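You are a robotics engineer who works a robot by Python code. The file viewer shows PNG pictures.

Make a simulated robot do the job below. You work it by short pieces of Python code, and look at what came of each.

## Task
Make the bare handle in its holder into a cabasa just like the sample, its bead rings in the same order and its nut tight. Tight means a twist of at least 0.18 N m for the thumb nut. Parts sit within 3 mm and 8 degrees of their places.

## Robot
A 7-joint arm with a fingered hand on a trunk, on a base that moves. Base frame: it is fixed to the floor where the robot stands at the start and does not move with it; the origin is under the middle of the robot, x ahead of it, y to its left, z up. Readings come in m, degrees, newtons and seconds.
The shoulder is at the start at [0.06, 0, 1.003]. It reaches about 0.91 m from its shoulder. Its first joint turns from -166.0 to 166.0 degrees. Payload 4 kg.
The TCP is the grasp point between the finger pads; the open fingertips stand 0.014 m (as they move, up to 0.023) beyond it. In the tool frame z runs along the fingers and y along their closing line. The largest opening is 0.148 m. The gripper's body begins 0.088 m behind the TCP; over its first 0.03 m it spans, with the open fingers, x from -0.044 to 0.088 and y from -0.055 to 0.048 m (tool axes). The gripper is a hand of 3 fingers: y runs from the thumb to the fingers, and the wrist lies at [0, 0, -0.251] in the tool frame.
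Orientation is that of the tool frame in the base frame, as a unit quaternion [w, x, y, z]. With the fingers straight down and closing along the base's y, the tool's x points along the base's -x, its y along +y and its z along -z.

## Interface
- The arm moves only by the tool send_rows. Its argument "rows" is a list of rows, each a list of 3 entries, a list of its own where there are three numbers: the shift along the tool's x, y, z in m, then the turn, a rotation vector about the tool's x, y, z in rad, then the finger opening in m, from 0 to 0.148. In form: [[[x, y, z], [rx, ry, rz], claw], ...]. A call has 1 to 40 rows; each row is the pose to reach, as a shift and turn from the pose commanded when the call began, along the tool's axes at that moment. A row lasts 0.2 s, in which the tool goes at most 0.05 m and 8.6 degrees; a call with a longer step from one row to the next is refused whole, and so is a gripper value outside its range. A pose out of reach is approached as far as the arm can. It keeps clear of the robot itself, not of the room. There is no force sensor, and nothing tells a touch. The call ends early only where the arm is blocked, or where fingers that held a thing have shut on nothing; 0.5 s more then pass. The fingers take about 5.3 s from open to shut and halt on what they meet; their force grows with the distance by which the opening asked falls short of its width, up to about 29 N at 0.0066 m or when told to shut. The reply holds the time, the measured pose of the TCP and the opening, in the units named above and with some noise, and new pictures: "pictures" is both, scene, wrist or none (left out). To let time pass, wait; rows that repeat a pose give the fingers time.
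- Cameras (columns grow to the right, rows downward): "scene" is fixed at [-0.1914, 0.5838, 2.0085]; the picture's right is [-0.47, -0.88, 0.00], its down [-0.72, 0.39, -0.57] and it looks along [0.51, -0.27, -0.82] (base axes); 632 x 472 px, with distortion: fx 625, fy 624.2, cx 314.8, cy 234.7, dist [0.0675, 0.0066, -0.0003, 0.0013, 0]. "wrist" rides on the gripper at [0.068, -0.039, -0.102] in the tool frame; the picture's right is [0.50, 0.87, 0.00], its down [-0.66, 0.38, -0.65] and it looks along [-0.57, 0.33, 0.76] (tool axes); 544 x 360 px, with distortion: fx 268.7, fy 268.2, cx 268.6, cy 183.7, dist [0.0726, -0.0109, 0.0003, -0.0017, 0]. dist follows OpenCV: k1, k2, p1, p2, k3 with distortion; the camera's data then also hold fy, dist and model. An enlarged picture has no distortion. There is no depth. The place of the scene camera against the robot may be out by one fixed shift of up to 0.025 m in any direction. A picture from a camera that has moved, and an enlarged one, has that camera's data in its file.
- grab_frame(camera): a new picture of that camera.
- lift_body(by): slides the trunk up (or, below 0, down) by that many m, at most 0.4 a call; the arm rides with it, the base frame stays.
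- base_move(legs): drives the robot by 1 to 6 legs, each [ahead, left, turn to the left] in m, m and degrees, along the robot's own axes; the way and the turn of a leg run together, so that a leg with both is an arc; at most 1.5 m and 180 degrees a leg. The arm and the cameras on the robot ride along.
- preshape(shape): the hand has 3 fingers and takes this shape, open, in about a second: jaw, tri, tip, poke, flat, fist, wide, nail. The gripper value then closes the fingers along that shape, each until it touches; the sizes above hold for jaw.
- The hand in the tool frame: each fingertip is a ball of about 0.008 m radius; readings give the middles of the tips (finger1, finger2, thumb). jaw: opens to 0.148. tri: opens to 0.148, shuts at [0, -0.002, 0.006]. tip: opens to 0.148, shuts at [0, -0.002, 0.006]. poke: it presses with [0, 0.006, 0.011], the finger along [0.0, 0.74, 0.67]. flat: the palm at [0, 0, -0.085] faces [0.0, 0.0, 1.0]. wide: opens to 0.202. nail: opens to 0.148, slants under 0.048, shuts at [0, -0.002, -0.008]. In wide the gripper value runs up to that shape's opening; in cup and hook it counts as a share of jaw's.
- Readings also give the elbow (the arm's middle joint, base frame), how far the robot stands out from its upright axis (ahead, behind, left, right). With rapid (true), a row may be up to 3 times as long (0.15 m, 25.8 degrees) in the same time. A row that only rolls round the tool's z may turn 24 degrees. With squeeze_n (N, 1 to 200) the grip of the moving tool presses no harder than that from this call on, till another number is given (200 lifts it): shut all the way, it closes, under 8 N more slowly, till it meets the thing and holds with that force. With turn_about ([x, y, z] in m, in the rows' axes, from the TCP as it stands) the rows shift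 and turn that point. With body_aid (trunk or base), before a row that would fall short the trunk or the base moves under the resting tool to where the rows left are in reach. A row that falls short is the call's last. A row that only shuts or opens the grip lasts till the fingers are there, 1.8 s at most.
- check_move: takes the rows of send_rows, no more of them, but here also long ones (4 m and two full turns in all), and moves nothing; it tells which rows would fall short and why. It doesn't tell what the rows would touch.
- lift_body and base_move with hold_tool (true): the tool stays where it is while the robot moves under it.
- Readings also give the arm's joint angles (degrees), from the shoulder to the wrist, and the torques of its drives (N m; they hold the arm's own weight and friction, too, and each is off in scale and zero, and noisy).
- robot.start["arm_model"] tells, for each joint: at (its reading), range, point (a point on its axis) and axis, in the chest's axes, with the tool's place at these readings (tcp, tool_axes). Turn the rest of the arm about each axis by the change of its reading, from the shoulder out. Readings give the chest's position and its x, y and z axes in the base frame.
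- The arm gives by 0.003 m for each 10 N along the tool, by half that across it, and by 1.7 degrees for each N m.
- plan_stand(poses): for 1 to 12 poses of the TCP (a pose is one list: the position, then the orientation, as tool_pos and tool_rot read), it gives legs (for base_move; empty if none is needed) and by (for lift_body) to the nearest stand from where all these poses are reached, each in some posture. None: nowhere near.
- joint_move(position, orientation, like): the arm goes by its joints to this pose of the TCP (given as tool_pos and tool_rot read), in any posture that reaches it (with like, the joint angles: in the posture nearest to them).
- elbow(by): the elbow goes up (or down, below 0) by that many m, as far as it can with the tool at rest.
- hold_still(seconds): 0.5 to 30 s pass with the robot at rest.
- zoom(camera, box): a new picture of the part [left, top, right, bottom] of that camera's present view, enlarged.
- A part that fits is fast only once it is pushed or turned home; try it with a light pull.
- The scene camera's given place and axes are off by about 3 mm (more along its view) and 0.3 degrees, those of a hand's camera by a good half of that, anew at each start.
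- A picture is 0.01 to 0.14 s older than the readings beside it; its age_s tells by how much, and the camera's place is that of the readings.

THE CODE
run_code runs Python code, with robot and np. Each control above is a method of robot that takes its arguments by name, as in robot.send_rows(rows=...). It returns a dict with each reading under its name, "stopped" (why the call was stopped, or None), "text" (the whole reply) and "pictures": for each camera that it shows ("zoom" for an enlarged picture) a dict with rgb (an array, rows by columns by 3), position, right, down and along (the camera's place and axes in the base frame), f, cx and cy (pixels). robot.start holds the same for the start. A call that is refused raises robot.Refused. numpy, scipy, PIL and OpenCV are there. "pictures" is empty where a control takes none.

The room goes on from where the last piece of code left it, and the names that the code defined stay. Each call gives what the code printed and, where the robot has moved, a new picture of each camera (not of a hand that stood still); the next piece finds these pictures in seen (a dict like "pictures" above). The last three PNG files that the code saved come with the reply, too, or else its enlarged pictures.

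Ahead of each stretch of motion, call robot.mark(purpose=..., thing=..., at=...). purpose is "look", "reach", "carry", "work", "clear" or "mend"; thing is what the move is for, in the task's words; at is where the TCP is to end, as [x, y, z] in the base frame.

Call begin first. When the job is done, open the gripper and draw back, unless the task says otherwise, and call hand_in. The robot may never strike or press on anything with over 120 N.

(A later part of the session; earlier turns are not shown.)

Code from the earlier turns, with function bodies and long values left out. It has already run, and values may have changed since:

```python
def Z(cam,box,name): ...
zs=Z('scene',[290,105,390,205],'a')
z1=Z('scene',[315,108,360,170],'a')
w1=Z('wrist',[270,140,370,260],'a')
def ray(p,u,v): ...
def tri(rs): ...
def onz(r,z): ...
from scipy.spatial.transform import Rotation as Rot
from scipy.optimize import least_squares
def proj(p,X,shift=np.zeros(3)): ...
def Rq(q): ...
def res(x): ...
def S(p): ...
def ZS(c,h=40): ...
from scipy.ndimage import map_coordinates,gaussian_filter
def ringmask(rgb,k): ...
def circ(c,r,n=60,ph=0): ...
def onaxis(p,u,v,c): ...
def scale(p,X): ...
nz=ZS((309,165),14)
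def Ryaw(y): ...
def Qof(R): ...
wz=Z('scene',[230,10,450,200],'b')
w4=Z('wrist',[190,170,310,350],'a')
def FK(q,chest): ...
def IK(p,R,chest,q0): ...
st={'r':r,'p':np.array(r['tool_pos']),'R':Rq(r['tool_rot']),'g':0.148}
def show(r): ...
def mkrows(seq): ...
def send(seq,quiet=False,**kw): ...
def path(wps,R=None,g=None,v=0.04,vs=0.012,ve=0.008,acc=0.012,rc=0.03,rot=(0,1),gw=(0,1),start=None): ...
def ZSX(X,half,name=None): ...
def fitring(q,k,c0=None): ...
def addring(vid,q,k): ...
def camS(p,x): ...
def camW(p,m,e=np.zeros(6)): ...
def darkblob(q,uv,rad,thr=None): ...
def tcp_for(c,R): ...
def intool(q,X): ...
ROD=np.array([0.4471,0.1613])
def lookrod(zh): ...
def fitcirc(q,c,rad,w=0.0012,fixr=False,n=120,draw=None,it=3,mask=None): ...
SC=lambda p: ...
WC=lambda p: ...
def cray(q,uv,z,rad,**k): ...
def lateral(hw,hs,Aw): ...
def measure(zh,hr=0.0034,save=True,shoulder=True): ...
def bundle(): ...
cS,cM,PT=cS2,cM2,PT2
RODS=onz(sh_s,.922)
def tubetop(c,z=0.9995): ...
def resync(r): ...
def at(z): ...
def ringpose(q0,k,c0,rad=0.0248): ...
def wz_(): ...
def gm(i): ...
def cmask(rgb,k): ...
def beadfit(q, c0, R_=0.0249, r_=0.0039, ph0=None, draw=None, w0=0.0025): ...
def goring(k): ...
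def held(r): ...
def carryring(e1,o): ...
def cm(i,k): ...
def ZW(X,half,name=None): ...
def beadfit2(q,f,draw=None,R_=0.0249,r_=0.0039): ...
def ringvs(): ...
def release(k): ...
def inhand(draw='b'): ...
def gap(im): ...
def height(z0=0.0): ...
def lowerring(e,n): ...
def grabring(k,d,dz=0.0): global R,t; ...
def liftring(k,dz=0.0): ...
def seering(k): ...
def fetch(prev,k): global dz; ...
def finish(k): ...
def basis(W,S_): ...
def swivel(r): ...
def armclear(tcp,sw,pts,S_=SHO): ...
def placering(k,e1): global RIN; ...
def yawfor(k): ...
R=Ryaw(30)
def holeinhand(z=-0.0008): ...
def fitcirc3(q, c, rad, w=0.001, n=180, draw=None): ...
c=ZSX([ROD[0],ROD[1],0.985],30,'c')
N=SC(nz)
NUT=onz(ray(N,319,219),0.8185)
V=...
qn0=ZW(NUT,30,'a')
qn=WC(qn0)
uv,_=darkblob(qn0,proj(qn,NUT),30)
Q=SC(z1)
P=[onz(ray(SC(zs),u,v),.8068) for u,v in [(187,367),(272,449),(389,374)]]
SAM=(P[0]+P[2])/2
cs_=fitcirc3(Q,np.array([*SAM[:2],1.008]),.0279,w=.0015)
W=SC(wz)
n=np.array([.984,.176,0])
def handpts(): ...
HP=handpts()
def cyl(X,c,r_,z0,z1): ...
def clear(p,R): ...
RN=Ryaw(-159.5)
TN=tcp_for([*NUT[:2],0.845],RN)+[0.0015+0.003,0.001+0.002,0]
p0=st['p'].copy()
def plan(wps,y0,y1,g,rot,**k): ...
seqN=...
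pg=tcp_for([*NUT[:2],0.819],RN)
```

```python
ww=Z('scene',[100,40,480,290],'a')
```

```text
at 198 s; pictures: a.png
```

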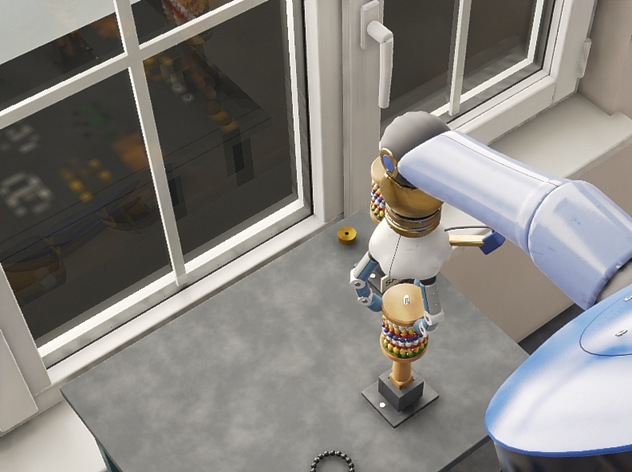

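```python
W=SC(ww);a_,b_=onz(ray(W,40,345),.75),onz(ray(W,300,198),.75);az=np.degrees(np.arctan2(*(a_-b_)[[1,0]]))-90;print(az);assert abs(az-10)<3
robot.mark(purpose='clear',thing='upper wooden disc',at=[0.448,0.162,1.06])
r=send([(st['p']+[0,0,0.002],R,0.056),(st['p']+[0,0,0.002],R,0.072)],quiet=True,pictures='none')
robot.mark(purpose='reach',thing='thumb nut',at=[0.7256,0.0957,0.819])
p0=st['p'].copy()
seqN=plan([[p0[0],p0[1],1.06],[0.58,0.21,1.06],[0.70,0.19,0.88],TN+[0,0.03,0.003],TN],30,-159.5,0.042,(0.02,0.82),v=0.0175,rc=[0.02,0.06,0.05,0.015],vs=0.01,ve=0.005,acc=0.006,gw=(0.15,0.7))
print(max(np.degrees(np.linalg.norm(Rot.from_matrix(a[1].T@b[1]).as_rotvec())) for a,b in zip(seqN,seqN[1:])))
def mkrows(seq):
    p0,R0=st['p'],st['R'];rows=[];prev=np.zeros(3)
    for p,R_,g in seq:
        v=Rot.from_matrix(R0.T@R_).as_rotvec();a=np.linalg.norm(v)
        if a>1e-6:v=min([v,v*(a-2*np.pi)/a],key=lambda w:np.linalg.norm(w-prev))
        prev=v;rows.append([[float(x) for x in R0.T@(np.array(p)-p0)],[float(x) for x in v],float(g)])
    return rows
print(robot.check_move(rows=mkrows(seqN))['text'])
r=send(seqN[:25]);print(r['elbow'])
ZSX([0.68,0.12,0.95],50,'a');
```

```text
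9.84318390591109
8.22081556169949
every row is in reach
fingertips at the last pose, as now bent (base frame): [[0.772, 0.088, 0.84], [0.702, 0.062, 0.839], [0.714, 0.137, 0.84]]
t 204.3 stopped None pos [0.7107, 0.1599, 0.8654] err mm [-3.7 -0.5  0.3] rot err [0.21 0.15 0.23] grip 0.0415
  tips [[0.025, 0.0144, 0.006], [-0.0242, 0.0142, 0.0054], [-0.0002, -0.0293, 0.006]] 
  q [5.4, 52.9, 21.6, 57.2, -17.7, 72.8, 82.7] tau [-0.34, -16.89, 2.43, -6.68, -0.04, -0.1, 0.02] chest [0.0503, 0.1099, 1.0032]
[0.3985, 0.0941, 1.1796]
at 204 s; pictures: scene, wrist, a.png
```

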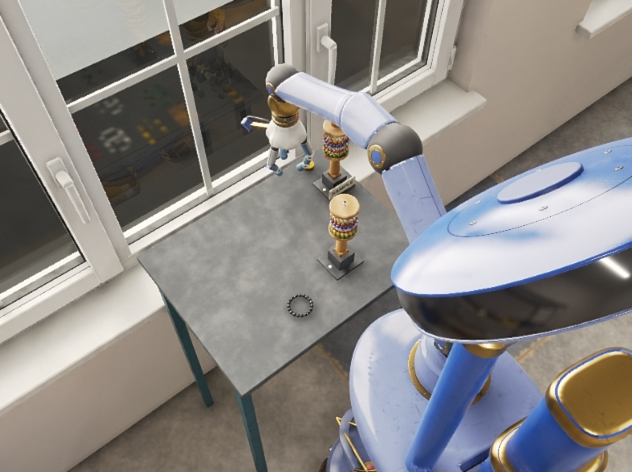

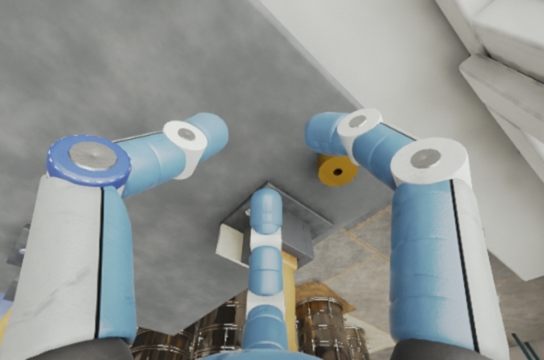

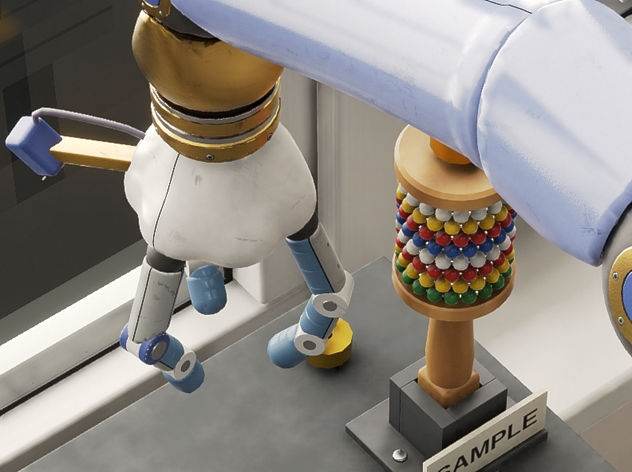

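```python
GC=np.array([-0.0005,-0.0015,0])
def seenut(half=40):
    q0=ZW(NUT,half,'b');q=WC(q0);uv,_=darkblob(q0,proj(q,NUT),50);X=fitcirc(q,onz(ray(q,*uv),.819),.0033)[0];d=q0['tR']@(intool(q0,X)-GC);print('nut',X,'to go',d);return d
d=seenut()
TN=st['p']+d*[1,1,0]+[0.003,0.0012,0];TN[2]=0.842;print(TN)
assert np.linalg.norm(TN[:2]-[0.7315,0.096])<0.005
R=st['R']
r=send(path([TN+[0,0.03,0.004],TN],v=0.016,vs=0.008,ve=0.004,acc=0.005,rc=0.015));print(r['elbow'])
d=seenut();ZSX([0.69,0.09,0.95],50,'a');
```

```text
nut [0.7236 0.0969 0.819 ] to go [ 0.0135 -0.0635 -0.0465]
[0.7309 0.0981 0.842 ]
t 206.0 stopped None pos [0.731, 0.0989, 0.844] err mm [0.1 0.8 2. ] rot err [0.09 0.13 0.35] grip 0.0415
  tips [[0.025, 0.0144, 0.006], [-0.0242, 0.0142, 0.0054], [-0.0002, -0.0293, 0.006]] 
  q [9.6, 57.7, 20.3, 51.5, -17.7, 73.3, 76.0] tau [-0.24, -16.86, 1.76, -6.71, 0.0, -0.14, 0.01] chest [0.0503, 0.1099, 1.0031]
[0.4126, 0.0739, 1.154]
nut [0.7247 0.0972 0.819 ] to go [-0.0042 -0.0024 -0.0244]
at 206 s; pictures: scene, wrist, b.png, a.png
```

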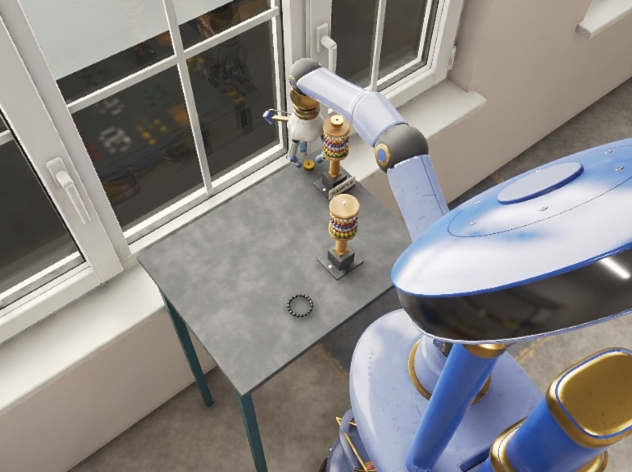

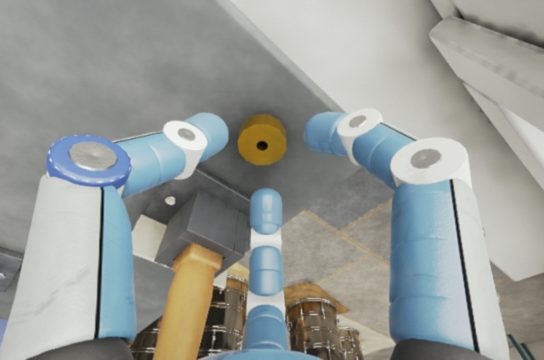

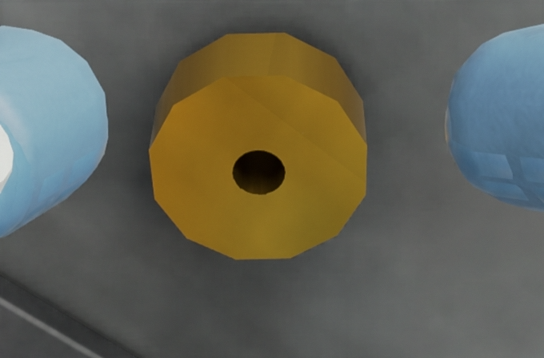

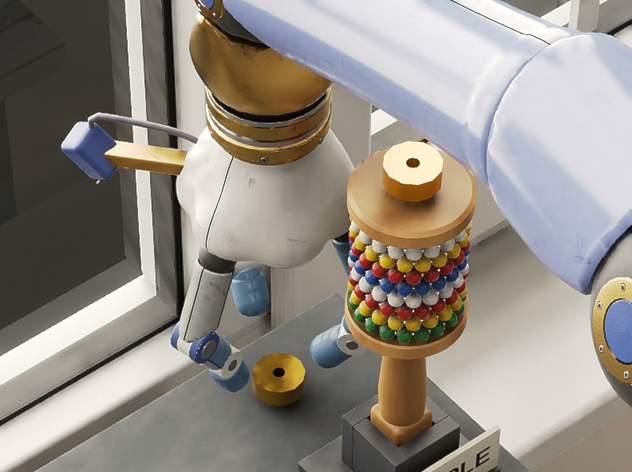

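```python
t=st['p']+[-0.003,-0.0018,0];p0=st['p'].copy()
r=send([(at(0.835)+[.002,.001,0],R,0.042),(at(0.827)+[.0005,.0003,0],R,0.042),(at(0.821),R,0.042),(at(0.818),R,0.038)])
d=seenut()
if np.linalg.norm(d)<0.004 and not r['stopped']:
    r=send([(at(0.818),R,0.015)],squeeze_n=12);seenut(50)
ZSX([0.69,0.09,0.93],50,'a');
```

```text
t 207.3 stopped None pos [0.7273, 0.0953, 0.819] err mm [-0.6 -1.   1. ] rot err [0.09 0.13 0.35] grip 0.0376
  tips [[0.023, 0.0122, 0.0059], [-0.0232, 0.0134, 0.0057], [-0.0005, -0.0266, 0.0063]] 
  q [10.1, 58.5, 19.7, 54.5, -17.8, 69.5, 76.1] tau [0.2, -16.44, 2.26, -7.14, 0.05, 0.06, -0.01] chest [0.0503, 0.1099, 1.0031]
nut [0.7254 0.0969 0.819 ] to go [-0.0006  0.      0.0009]
t 208.7 stopped None pos [0.7273, 0.0953, 0.8188] err mm [-0.6 -1.   0.8] rot err [0.09 0.13 0.35] grip 0.0288
  tips [[0.0157, 0.0091, 0.0039], [-0.0159, 0.01, 0.0047], [0.0004, -0.0204, 0.0049]] 
  q [10.1, 58.5, 19.7, 54.5, -17.8, 69.5, 76.1] tau [-0.18, -16.93, 2.3, -7.17, 0.01, -0.01, 0.02] chest [0.0503, 0.1099, 1.0031]
nut [0.7257 0.0971 0.819 ] to go [-0.0003  0.0002  0.0012]
at 209 s; pictures: scene, wrist, b.png, a.png
```

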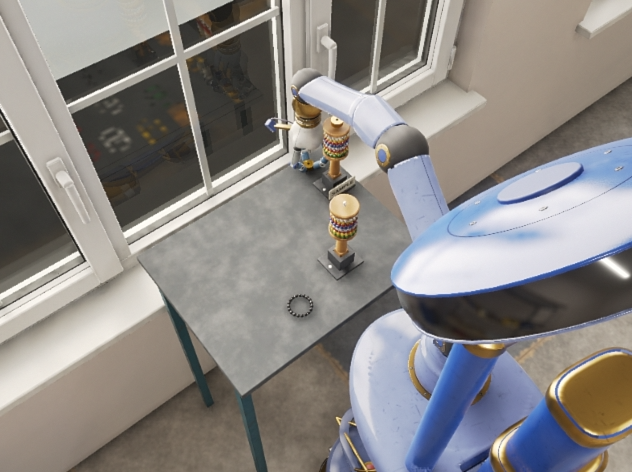

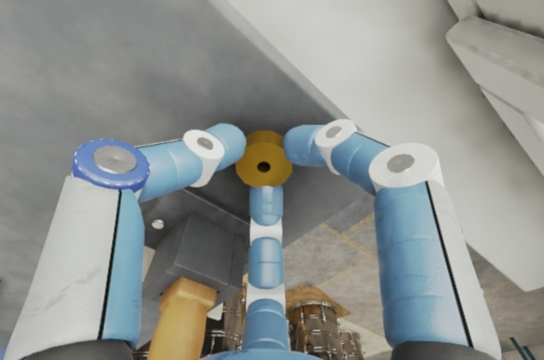

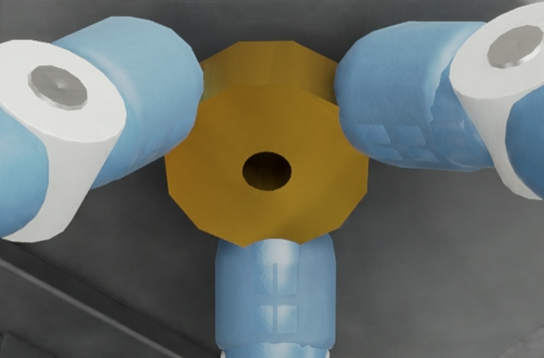

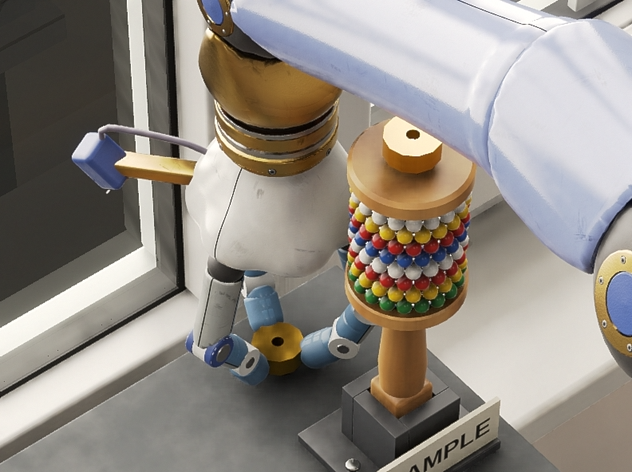

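```python
robot.mark(purpose='carry',thing='thumb nut',at=[0.4478,0.1617,1.036])
h0=holeinhand(-0.001);R=Ryaw(30)
H=np.array([*RODS[:2],1.051])-R@np.array([h0[0],h0[1],0])+[0.0015,0.0012,0]
p0=st['p'].copy()
seq=plan([p0+[0.003,0.001,0.028],p0+[0.003,0.035,0.032],[0.70,0.19,0.88],[0.58,0.21,1.075],[*H[:2],1.075],H],-159.5,30,0.015,(0.2,0.96),v=0.0165,rc=[0.012,0.015,0.05,0.06,0.012],vs=0.004,ve=0.004,acc=0.005)
print(len(seq),np.min([clear(p,R_) for p,R_,g in seq[3:-1]],0),max(np.degrees(np.linalg.norm(Rot.from_matrix(a[1].T@b[1]).as_rotvec())) for a,b in zip(seq,seq[1:])))
r=send(seq)
st['hole']=holeinhand(-0.001)
vb=ZW([*RODS[:2],1.03],60,'b');c=ZSX([*RODS[:2],1.025],22,'c')
```

```text
hole in tool [-0.8565 -1.7752 -1.    ]
33 [17. 21. 30. 11.] 8.075083085421
t 215.7 stopped None pos [0.4459, 0.1609, 1.0512] err mm [-1.8 -3.1  0.2] rot err [ 0.14 -0.08  0.02] grip 0.0279
  tips [[0.0163, 0.0094, 0.0049], [-0.0159, 0.01, 0.0047], [0.0004, -0.0204, 0.0049]] 
  q [65.4, -10.4, 66.0, 106.9, 9.9, 77.4, -121.9] tau [-0.55, -1.15, -1.56, -7.59, 0.02, 0.04, 0.04] chest [0.0502, 0.1099, 1.003]
  hole in tool [-0.3597 -1.833  -1.    ]
at 216 s; pictures: scene, wrist, a.png, b.png, c.png
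```

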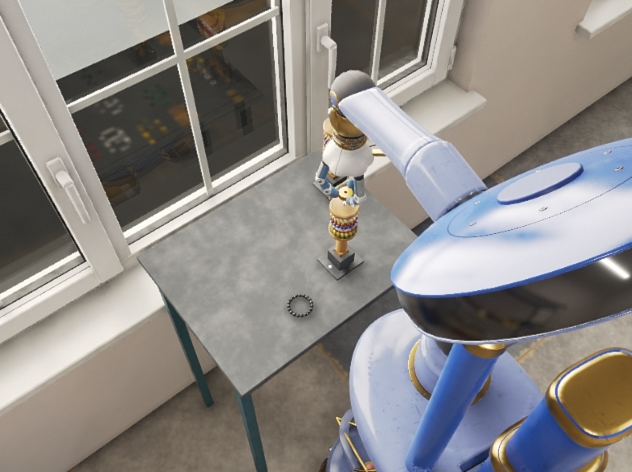

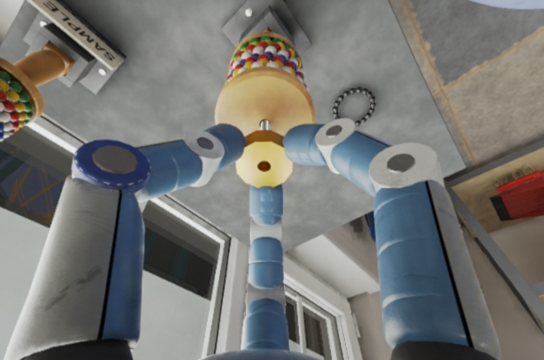

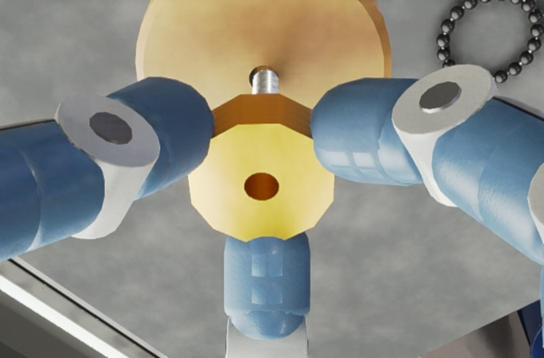

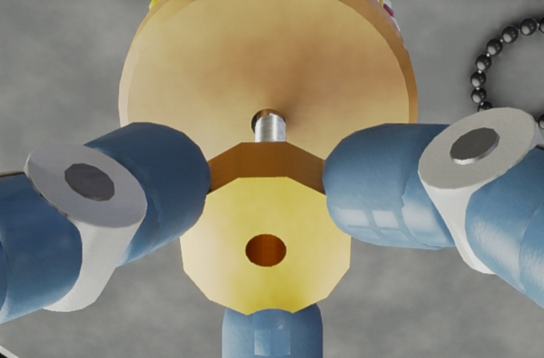

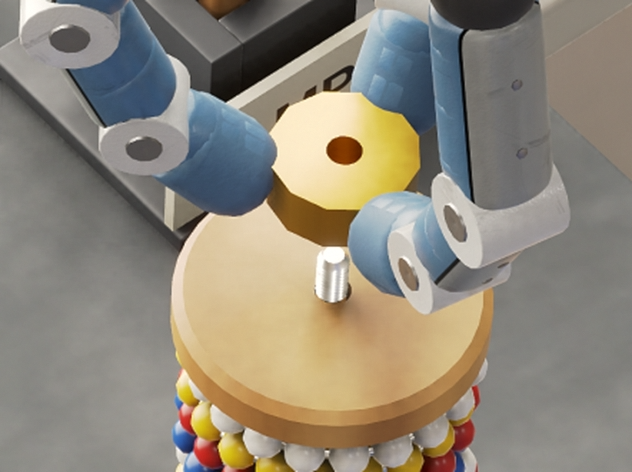

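```python
qw=WC(vb);qs=SC(c)
Dw=fitcirc(qw,[*RODS[:2],1.0098],.028,w=.0018,it=4);Ds=fitcirc(qs,[*RODS[:2],1.0098],.028,w=.001);print(Dw,Ds)
Aw=onz(ray(qw,270,126),1.0098);print('rod in wrist',Aw,'rod in scene',onaxis(qs,334,256,RODS))
DOFF=Aw-Dw[0];print(DOFF)
def nutvs(zh,vb=None,c=None):
    if vb is None:vb=ZW([*RODS[:2],1.03],60,'b');c=ZSX([*RODS[:2],1.025],22,'c')
    qw=WC(vb);qs=SC(c);g=vb['tp']+vb['tR']@st['hole']
    def hb_(q,uv,rad):
        q2=dict(q);q2['rgb']=q['rgb'][...,1:2];return darkblob(q2,uv,rad)[0]
    hw=cray(qw,hb_(qw,proj(qw,g),45),zh,.0033);hs=cray(qs,hb_(qs,proj(qs,g),38),zh,.0033)
    D=fitcirc(qw,[*RODS[:2],1.0098],.028,w=.0018,it=4);print(D)
    d=lateral(hw,hs,D[0]+DOFF);print('hole - rod mm',d[:2]*1e3,'z',d[2]);return d
d=nutvs(1.052,vb,c)
def fitpoly(q,c,rad=0.0141,w=0.001,n=240,ph0=None):
    img=gaussian_filter(q['rgb'].astype(float),(0.8,0.8,0));a=np.arange(n)*2*np.pi/n;D0=np.stack([np.cos(a),np.sin(a),0*a],1)
    def pr_(a,ph):return np.cos(np.pi/12)/np.cos((a-ph)%(np.pi/6)-np.pi/12)
    ts=np.linspace(-w,w,41);P=np.array(c)+D0[:,None]*(rad*.98+ts)[None,:,None];uv=proj(q,P)
    pr=np.stack([map_coordinates(img[...,j],[uv[...,1],uv[...,0]],order=3,mode='nearest') for j in range(3)],-1)
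    i=np.linalg.norm(np.gradient(pr,axis=1),axis=2).argmax(1);E=P[np.arange(n),i][(i>0)&(i<40)]-q['position']
    def rs(x):
        Rm=Rot.from_rotvec([x[3],x[4],0]).as_matrix();nn=Rm[:,2];cc=np.array([x[0],x[1],c[2]])-q['position'];L=(E*((cc@nn)/(E@nn))[:,None]-cc)@Rm
        return (np.linalg.norm(L,axis=1)-x[2]*pr_(np.arctan2(L[:,1],L[:,0]),x[5]))*1e3
    f=min([least_squares(rs,[c[0],c[1],rad,0,0,ph],loss='cauchy',f_scale=0.06,x_scale=[1e-3,1e-3,1e-3,.05,.05,.1]) for ph in np.radians([0,7.5,15,22.5])],key=lambda f:f.cost);x=f.x
    return np.array([x[0],x[1],c[2]]),round(x[2]*1e3,2),np.round(np.degrees(x[3:5]),1),round(np.degrees(x[5])%30,1),round(np.mean(abs(f.fun)<.12),2)
print(fitpoly(qw,onz(ray(qw,265.5,250),1.052)),fitpoly(qs,onz(ray(qs,344,150),1.052)))
```

```text
(array([0.4492, 0.1622, 1.0098]), np.float64(0.02821544862713777), 0.7108433734939759) (array([0.4479, 0.1611, 1.0098]), np.float64(0.028020076046776442), 0.82)
rod in wrist [0.4489 0.1625 1.0098] rod in scene (np.float64(1.020482845874228), array([ 0.0002,  0.0002, -0.    ]))
[-0.0003  0.0003  0.    ]
   circ [0.4487 0.1615 1.052 ] 6.57 1.0
   circ [0.4473 0.1611 1.052 ] 6.56 1.0
(array([0.4492, 0.1622, 1.0098]), np.float64(0.02821544862713777), 0.7108433734939759)
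hole - rod mm [-0.1699 -0.9062] z 1.0514434295956105
(array([0.4487, 0.1615, 1.052 ]), np.float64(14.06), array([ 1.2, -0.8]), np.float64(16.4), np.float64(0.82)) (array([0.4473, 0.1611, 1.052 ]), np.float64(14.1), array([ 1.4, -0.6]), np.float64(16.6), np.float64(0.84))
at 216 s; pictures: none, as the robot has not moved
```

```python
p0=st['p'].copy()
r=send([(p0+[0,0.0004,-z],R,0.015) for z in (0.005,0.009,0.012)])
d=nutvs(1.0395)
```

```text
t 216.6 stopped None pos [0.4464, 0.1622, 1.0401] err mm [-1.3 -2.2  1.1] rot err [ 0.03 -0.11  0.02] grip 0.0279
  tips [[0.0163, 0.0094, 0.0049], [-0.0159, 0.01, 0.0047], [0.0004, -0.0204, 0.0049]] 
  q [65.3, -9.5, 66.9, 108.6, 9.2, 75.2, -121.0] tau [-0.43, -0.94, -1.42, -7.27, 0.05, -0.04, 0.0] chest [0.0502, 0.1099, 1.003]
   circ [0.4479 0.1605 1.0395] 6.49 1.0
   circ [0.4482 0.1611 1.0395] 6.56 1.0
(array([0.4483, 0.1612, 1.0098]), np.float64(0.028210740447866634), 0.5373134328358209)
hole - rod mm [ 0.1637 -0.5146] z 1.0397641078054902
at 217 s; pictures: scene, wrist, b.png, c.png
```

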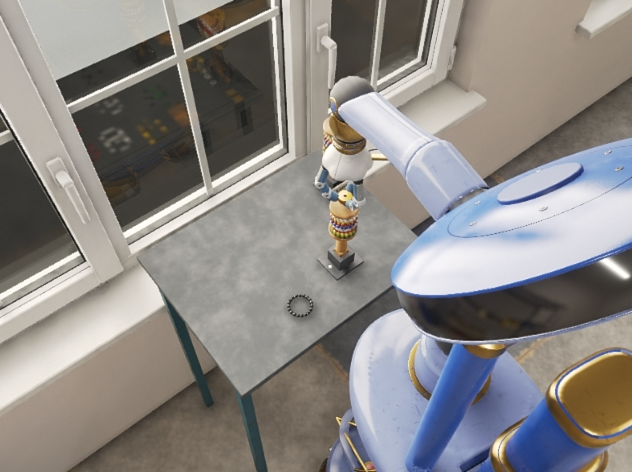

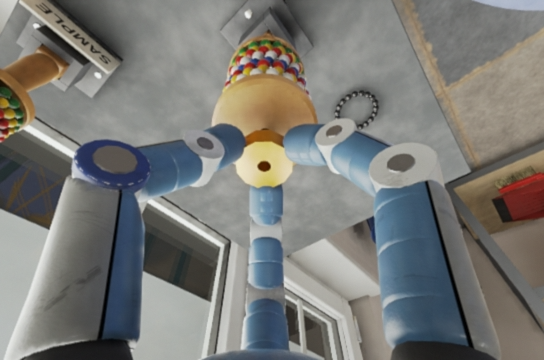

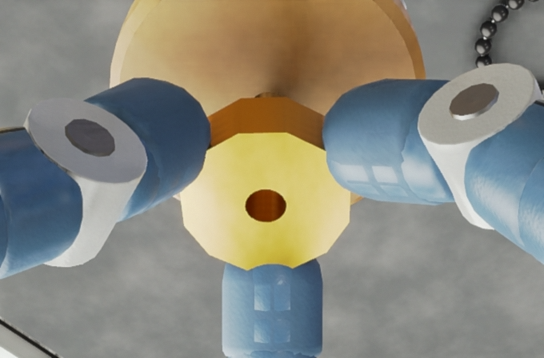

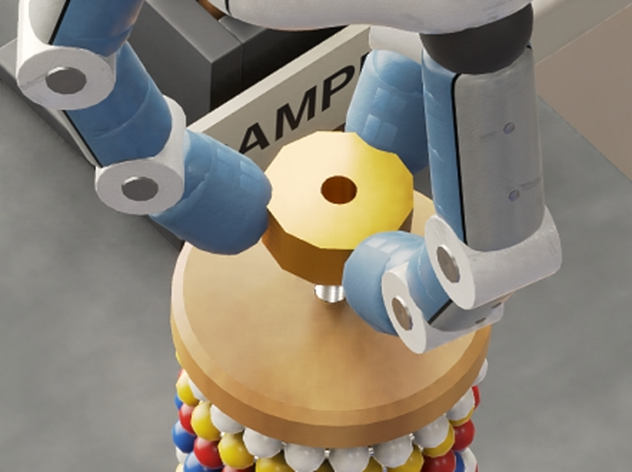

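```python
p0=st['p'].copy()
r=send([(p0+[-0.0001,0.0001,-z],R,0.015) for z in (0.0025,0.0045,0.006)])
d=nutvs(1.035)
```

```text
t 217.7 stopped None pos [0.4467, 0.1622, 1.0325] err mm [-0.9 -2.3 -0.5] rot err [ 0.03 -0.11  0.02] grip 0.0279
  tips [[0.0163, 0.0094, 0.0049], [-0.0159, 0.01, 0.0047], [0.0004, -0.0204, 0.0049]] 
  q [65.2, -9.1, 67.3, 109.5, 8.9, 74.1, -120.6] tau [-0.24, -0.38, -1.11, -6.98, -0.06, -0.09, 0.06] chest [0.0502, 0.1099, 1.003]
   circ [0.447  0.1603 1.035 ] 6.43 1.0
   circ [0.4473 0.1619 1.035 ] 6.54 1.0
(array([0.4478, 0.161 , 1.0098]), np.float64(0.028043332000917416), 0.5882352941176471)
hole - rod mm [ 0.0499 -0.2072] z 1.0340306688804497
at 218 s; pictures: scene, wrist, b.png, c.png
```

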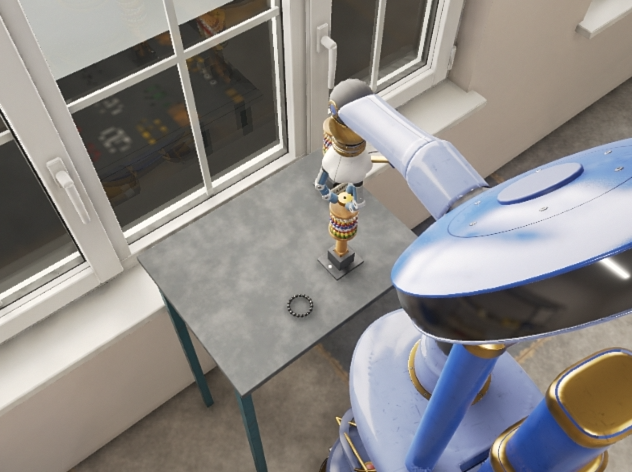

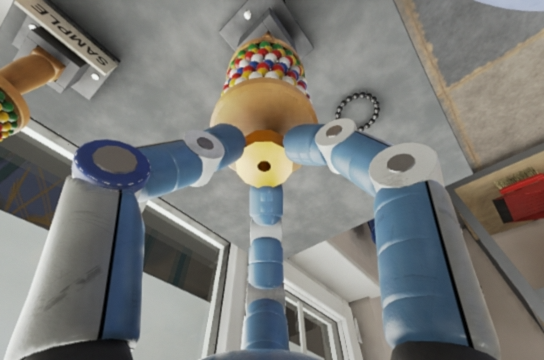

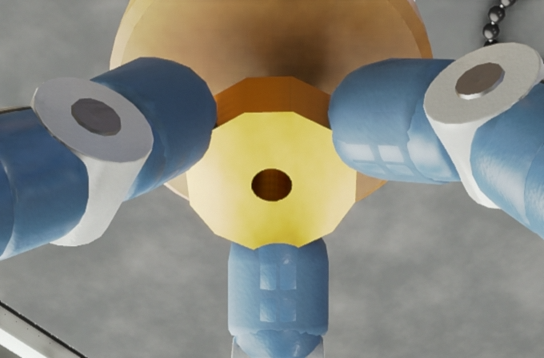

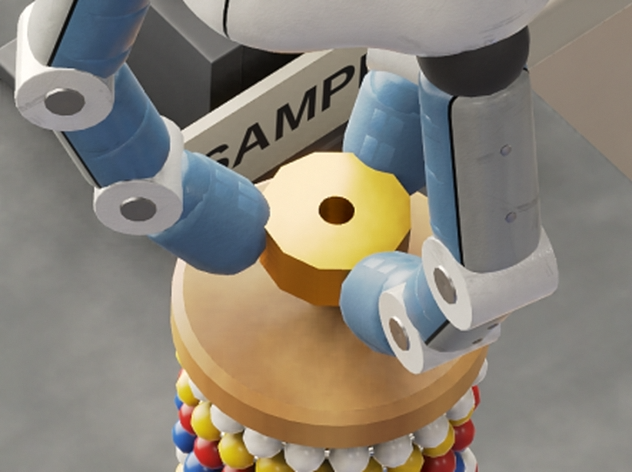

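```python
p0=st['p'].copy()
r=send([(p0+[0,0,-z],R,0.015) for z in (0.0015,0.0025)])
d=nutvs(1.033)
```

```text
t 218.5 stopped None pos [0.447, 0.162, 1.031] err mm [-0.6 -2.5  0.5] rot err [ 0.03 -0.11  0.02] grip 0.0279
  tips [[0.0163, 0.0094, 0.0049], [-0.0159, 0.01, 0.0047], [0.0004, -0.0204, 0.0049]] 
  q [65.2, -9.1, 67.4, 109.7, 8.9, 73.8, -120.5] tau [0.25, -0.36, -0.92, -7.12, -0.09, -0.13, 0.1] chest [0.0502, 0.11, 1.003]
   circ [0.4462 0.1615 1.033 ] 6.47 1.0
   circ [0.4473 0.1621 1.033 ] 6.54 1.0
(array([0.4474, 0.1615, 1.0098]), np.float64(0.02847514566621396), 0.5344827586206896)
hole - rod mm [-0.4953  0.3038] z 1.032918012782292
at 218 s; pictures: scene, wrist, b.png, c.png
```

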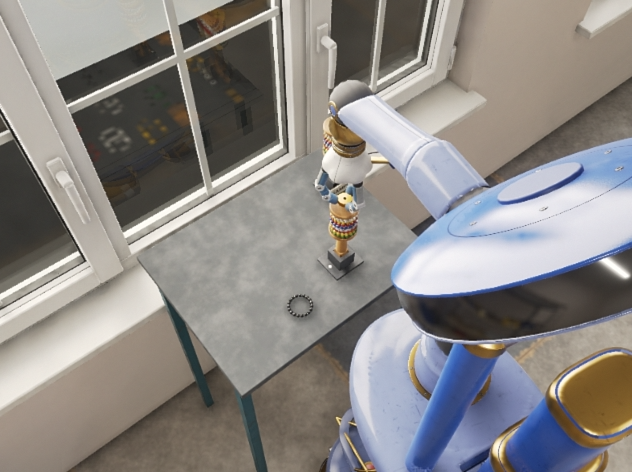

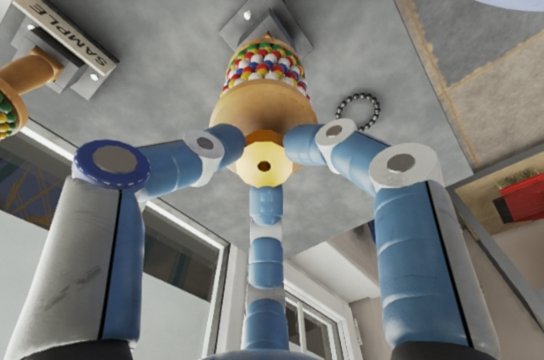

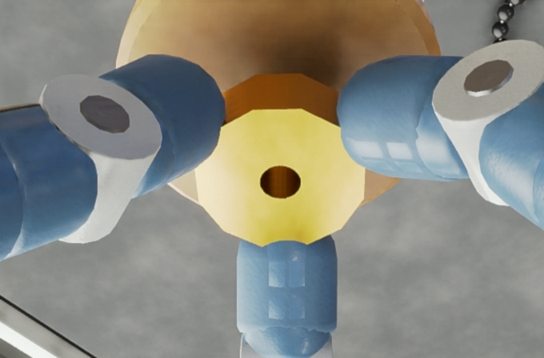

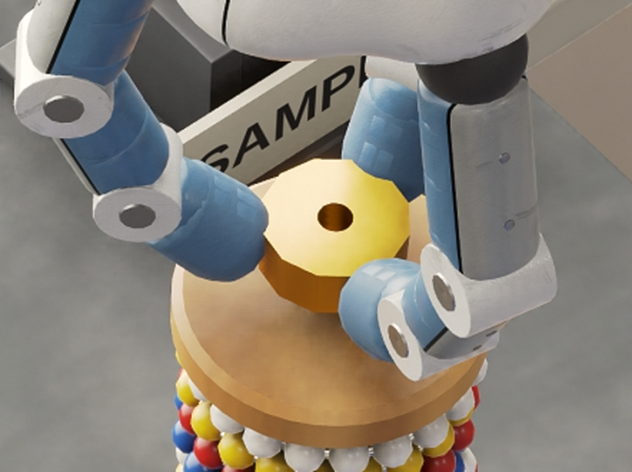

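```python
def nutz(name='c',z0=1.03):
    c=ZSX([*RODS[:2],1.025],22,name);qs=SC(c);q2=dict(qs);q2['rgb']=qs['rgb'][...,1:2]
    uv=darkblob(q2,proj(qs,[*RODS[:2],z0]),36)[0];X,rr,ok=fitcirc(qs,onz(ray(qs,*uv),z0),.0033,w=.0008);z,e=onaxis(qs,*proj(qs,X),RODS)
    print('  nut top z',round(z,5),'lateral',e[:2]*1e3,round(rr*2e3,2),round(ok,2),'poly',fitpoly(qs,X)[1:]);return z
nutz()
p0=st['p'].copy()
r=send([(p0+[0,0,-z],R,0.015) for z in (0.0015,0.0025)])
nutz();
```

```text
nut top z 1.03218 lateral [0. 0.] 6.56 1.0 poly (np.float64(14.12), array([ 1.3, -0.7]), np.float64(16.3), np.float64(0.79))
t 219.3 stopped None pos [0.4475, 0.1625, 1.0286] err mm [-0.1 -2.   0.6] rot err [ 0.03 -0.11  0.02] grip 0.028
  tips [[0.016, 0.0088, 0.0041], [-0.0169, 0.0099, 0.0053], [0.0004, -0.0204, 0.0049]] 
  q [65.3, -8.5, 68.0, 109.9, 8.3, 73.3, -119.9] tau [-0.14, -0.65, -1.42, -7.19, 0.0, -0.21, 0.03] chest [0.0502, 0.1099, 1.003]
  nut top z 1.03068 lateral [-0.4 -0.4] 6.54 1.0 poly (np.float64(14.07), array([0. , 0.1]), np.float64(16.2), np.float64(0.77))
at 219 s; pictures: scene, wrist, c.png
```

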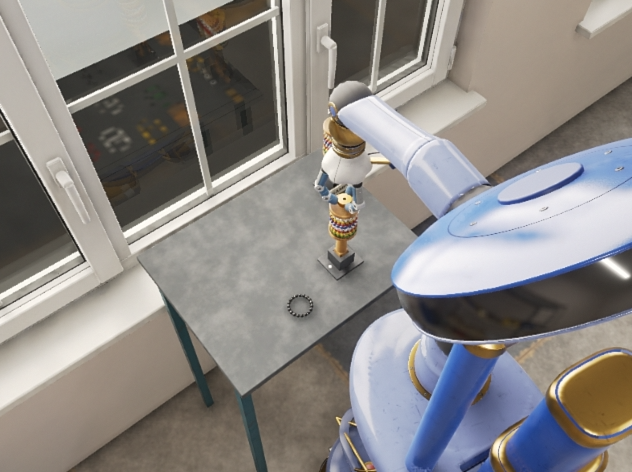

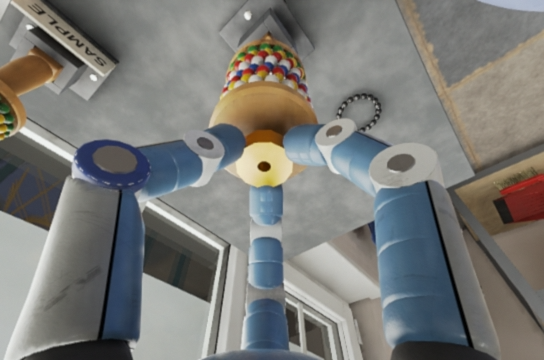

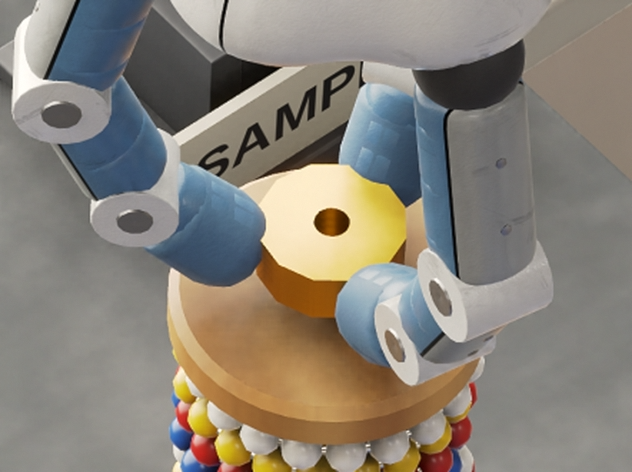

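```python
NA=np.array([-0.0002,-0.0014,0]);yaw=30.0
AXC=st['p']+st['R']@NA;print(AXC)
def turn(y1,dz,g,step=23.0,g0=None):
    global yaw
    n=int(np.ceil(abs(y1-yaw)/step));z0=st['p'][2];seq=[]
    for i in range(1,n+1):
        R_=Ryaw(yaw+(y1-yaw)*i/n);p=AXC-R_@NA;p[2]=z0+dz*i/n;seq.append((p,R_,g))
    return seq
robot.mark(purpose='work',thing='thumb nut',at=[0.4478,0.1617,1.024])
seq=turn(-252,-0.0012,0.015,step=19)
print(robot.check_move(rows=mkrows(seq))['text'])
r=send(seq);yaw=-252.0
nutz();
```

```text
[0.4485 0.1634 1.028 ]
every row is in reach
fingertips at the last pose, as now bent (base frame): [[0.442, 0.143, 1.023], [0.431, 0.174, 1.022], [0.465, 0.168, 1.022]]
t 222.8 stopped None pos [0.447, 0.1623, 1.028] err mm [-0.2 -0.5  1.2] rot err [ 0.03 -0.16 -0.02] grip 0.0293
  tips [[0.016, 0.0088, 0.0041], [-0.0169, 0.009, 0.0043], [-0.0002, -0.0204, 0.0043]] 
  q [103.8, -57.2, 62.9, 110.4, 49.5, 99.8, 116.2] tau [-0.09, 8.62, -6.41, -4.35, 0.02, -0.1, 0.03] chest [0.0503, 0.1088, 1.0029]
  nut top z 1.03009 lateral [0.2 0.4] 6.33 0.66 poly (np.float64(13.67), array([-1.2, -1.9]), np.float64(3.6), np.float64(0.39))
at 223 s; pictures: scene, wrist, c.png
```

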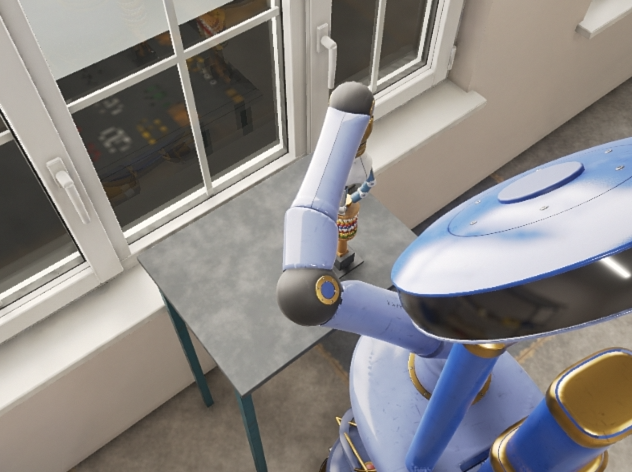

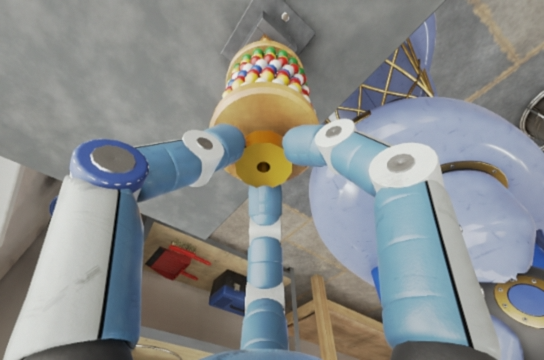

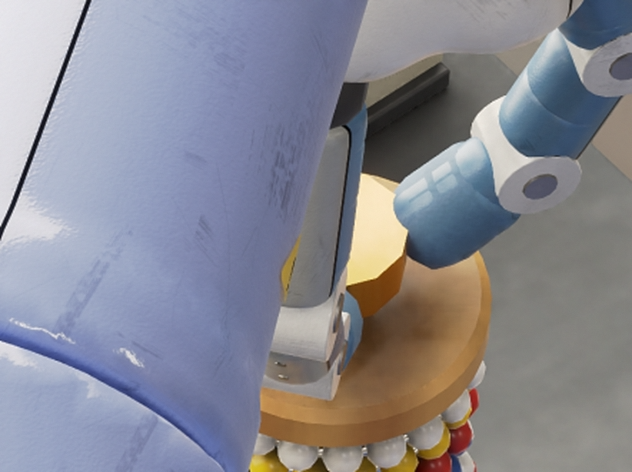

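```python
print(r['elbow'])
def back(y1,dz=0.0):
    global yaw
    r=send([(st['p'],st['R'],0.038)]+turn(y1,dz,0.038));yaw=y1;print('  elbow',r['elbow']);return r
r=back(18.0,0.0008)
nutz();ZW([*RODS[:2],1.025],50,'b');
```

```text
[0.2059, 0.3679, 1.2001]
t 226.5 stopped None pos [0.4454, 0.1633, 1.0281] err mm [-2.4 -1.4  0.5] rot err [ 0.04 -0.23  0.3 ] grip 0.0388
  tips [[0.0234, 0.0128, 0.0049], [-0.023, 0.0129, 0.0063], [0.0, -0.0267, 0.0065]] 
  q [53.8, -6.0, 58.8, 110.5, 5.4, 72.5, -105.0] tau [-0.05, -2.19, -1.06, -6.93, -0.08, -0.07, 0.07] chest [0.0506, 0.1081, 1.003]
  elbow [0.1231, 0.1403, 1.3393]
  nut top z 1.0281 lateral [0.2 0.2] 6.55 1.0 poly (np.float64(14.13), array([-0.4,  0.3]), np.float64(3.8), np.float64(0.75))
at 226 s; pictures: scene, wrist, c.png, b.png
```

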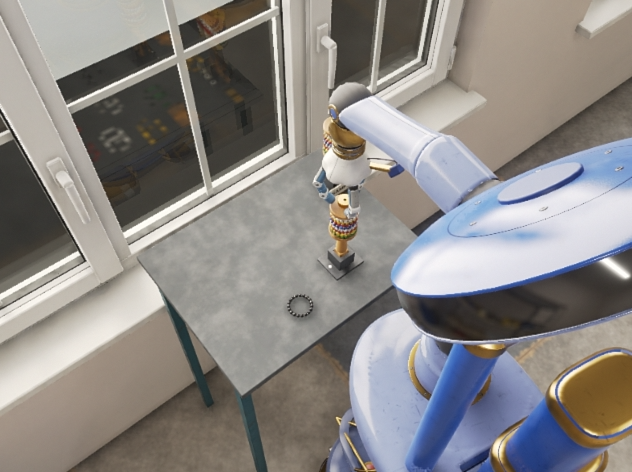

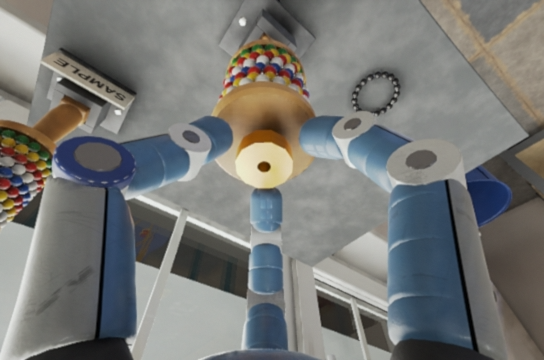

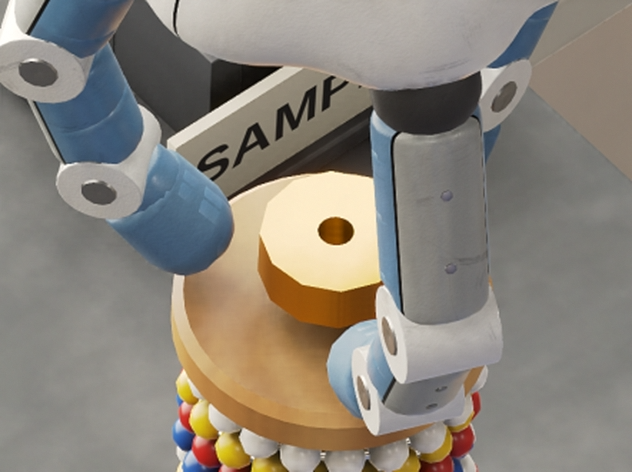

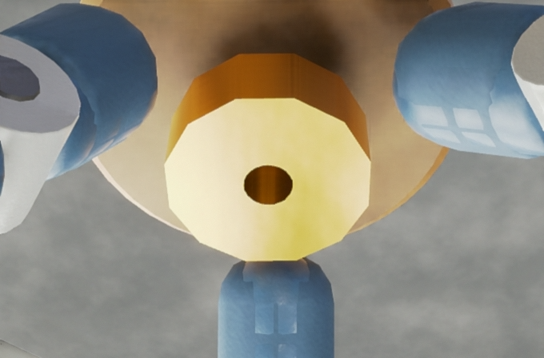

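```python
def fwd(dy,close=False,step=19,feed=0.0025/360,**kw):
    global yaw
    seq=([(st['p'],st['R'],0.015)] if close else [])+turn(yaw-dy,-dy*feed,0.015,step=step)
    r=send(seq,**kw);yaw-=dy
    q0=ZW([*RODS[:2],1.025],50,'b');q=WC(q0);q2=dict(q);q2['rgb']=q['rgb'][...,1:2];g=q0['tp']+q0['tR']@NA
    uv=darkblob(q2,proj(q,g),50)[0];f=fitpoly(q,onz(ray(q,*uv),g[2]));print('  yaw',yaw,'tau7',r['joint torques'][6],'nut phase - yaw',round((f[3]-yaw)%30,1),f[1:]);return r
r=fwd(150,close=True,squeeze_n=12)
for i in range(2):
    if abs(r['joint torques'][6])<0.15 and not r['stopped']:r=fwd(45,step=15)
nutz();
```

```text
t 229.2 stopped None pos [0.4476, 0.1601, 1.0262] err mm [-2.  -2.5 -0.4] rot err [ 0.16  0.2  -0.1 ] grip 0.027
  tips [[0.0173, 0.0087, 0.0052], [-0.0161, 0.0095, 0.0047], [-0.0002, -0.0192, 0.0045]] 
  q [85.4, -24.2, 75.1, 110.0, 24.0, 77.9, 25.0] tau [-0.44, 3.42, -3.44, -6.45, -0.07, -0.33, 0.04] chest [0.0507, 0.1076, 1.0029]
  yaw -132.0 tau7 0.04 nut phase - yaw 17.0 (np.float64(14.18), array([0.2, 0.6]), np.float64(5.0), np.float64(0.79))
t 230.4 stopped None pos [0.4465, 0.1603, 1.0285] err mm [-2.2 -1.7  2.3] rot err [ 0.23  0.01 -0.14] grip 0.0275
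  tips [[0.0159, 0.0095, 0.0041], [-0.0161, 0.0095, 0.0047], [-0.0002, -0.0192, 0.0045]] 
  q [92.4, -36.7, 71.3, 110.2, 34.8, 84.5, 57.9] tau [-0.11, 5.81, -5.18, -5.67, -0.11, -0.26, 0.03] chest [0.0507, 0.1079, 1.0025]
  yaw -177.0 tau7 0.03 nut phase - yaw 15.5 (np.float64(14.21), array([ 0.7, -0.1]), np.float64(18.5), np.float64(0.76))
t 231.5 stopped None pos [0.4471, 0.1614, 1.0272] err mm [-0.6 -0.8  1.3] rot err [ 0.28 -0.23 -0.09] grip 0.0276
  tips [[0.0177, 0.0092, 0.0041], [-0.0161, 0.0095, 0.0047], [-0.0002, -0.0192, 0.0045]] 
  q [98.6, -48.5, 66.7, 110.7, 43.8, 92.5, 92.9] tau [0.25, 7.37, -5.94, -5.14, -0.06, -0.29, 0.0] chest [0.0506, 0.1079, 1.003]
  yaw -222.0 tau7 0.0 nut phase - yaw 15.9 (np.float64(14.21), array([ 0.1, -0.4]), np.float64(3.9), np.float64(0.76))
Traceback (most recent call last):
  File "code95", line 11, in <module>
    nutz();
    ~~~~^^
  File "code92", line 4, in nutz
    uv=darkblob(q2,proj(qs,[*RODS[:2],z0]),36)[0];X,rr,ok=fitcirc(qs,onz(ray(qs,*uv),z0),.0033,w=.0008);z,e=onaxis(qs,*proj(qs,X),RODS)
       ~~~~~~~~^^^^^^^^^^^^^^^^^^^^^^^^^^^^^^^
  File "code19", line 11, in darkblob
    n,lab,stt,cen=cv2.connectedComponentsWithStats(((g<thr)&win).astype(np.uint8));i=1+np.argmax(stt[1:,4])
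                                                                                       ~~~~~~~~~^^^^^^^^^^^
ValueError: attempt to get argmax of an empty sequence
at 231 s; pictures: scene, wrist, b.png, c.png
```

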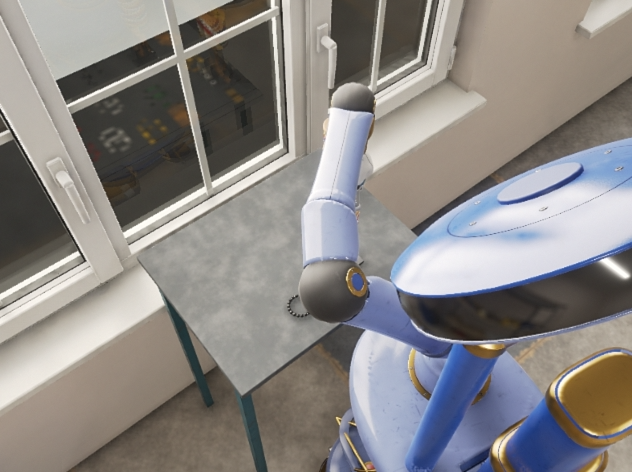

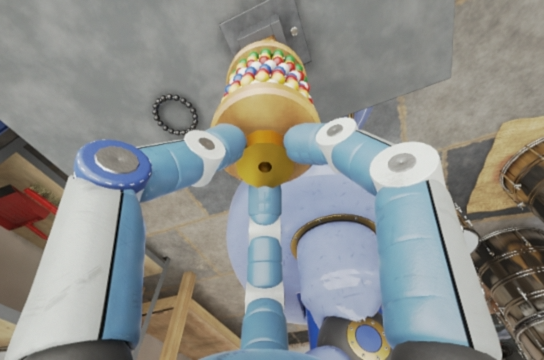

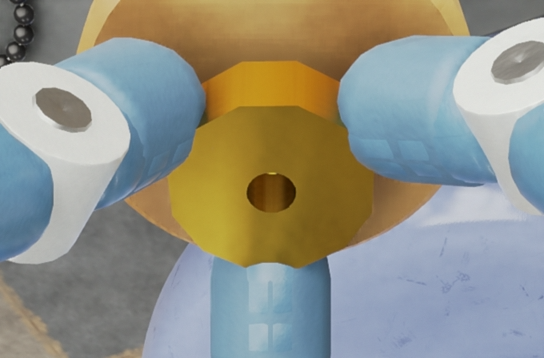

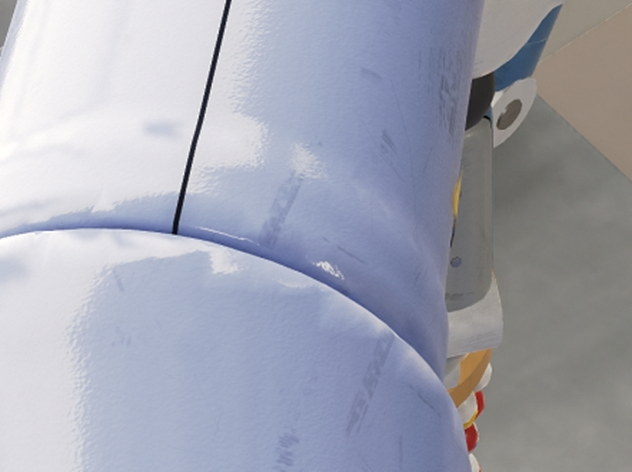

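```python
r=fwd(30,step=15)
if abs(r['joint torques'][6])<0.15:
    r=back(18.0,0.0)
    nutz(z0=1.026);ZW([*RODS[:2],1.025],50,'b');
```

```text
t 232.3 stopped None pos [0.4473, 0.1618, 1.0272] err mm [ 0.1 -1.   1.5] rot err [ 0.32  0.05 -0.18] grip 0.0276
  tips [[0.0177, 0.0092, 0.0041], [-0.0161, 0.0095, 0.0047], [-0.0002, -0.0192, 0.0045]] 
  q [103.1, -55.9, 63.7, 110.6, 48.8, 98.6, 117.1] tau [-0.53, 8.45, -6.4, -4.73, -0.11, -0.07, 0.03] chest [0.0512, 0.1097, 1.0038]
  yaw -252.0 tau7 0.03 nut phase - yaw 16.0 (np.float64(14.21), array([0.1, 0.1]), np.float64(4.0), np.float64(0.81))
t 236.2 stopped None pos [0.4463, 0.164, 1.0254] err mm [-1.5 -0.7 -0.3] rot err [0.1  0.13 0.19] grip 0.0363
  tips [[0.0233, 0.0129, 0.0063], [-0.0239, 0.0137, 0.0059], [-0.0005, -0.027, 0.0056]] 
  q [55.1, -5.3, 60.5, 110.4, 5.0, 72.4, -104.3] tau [-0.47, -1.87, -0.54, -7.26, -0.07, 0.03, 0.0] chest [0.0507, 0.1091, 1.0029]
  elbow [0.1297, 0.1392, 1.3395]
  nut top z 1.02741 lateral [0.2 0.2] 6.57 1.0 poly (np.float64(14.48), array([-1. ,  1.5]), np.float64(3.3), np.float64(0.67))
at 236 s; pictures: scene, wrist, c.png, b.png
```

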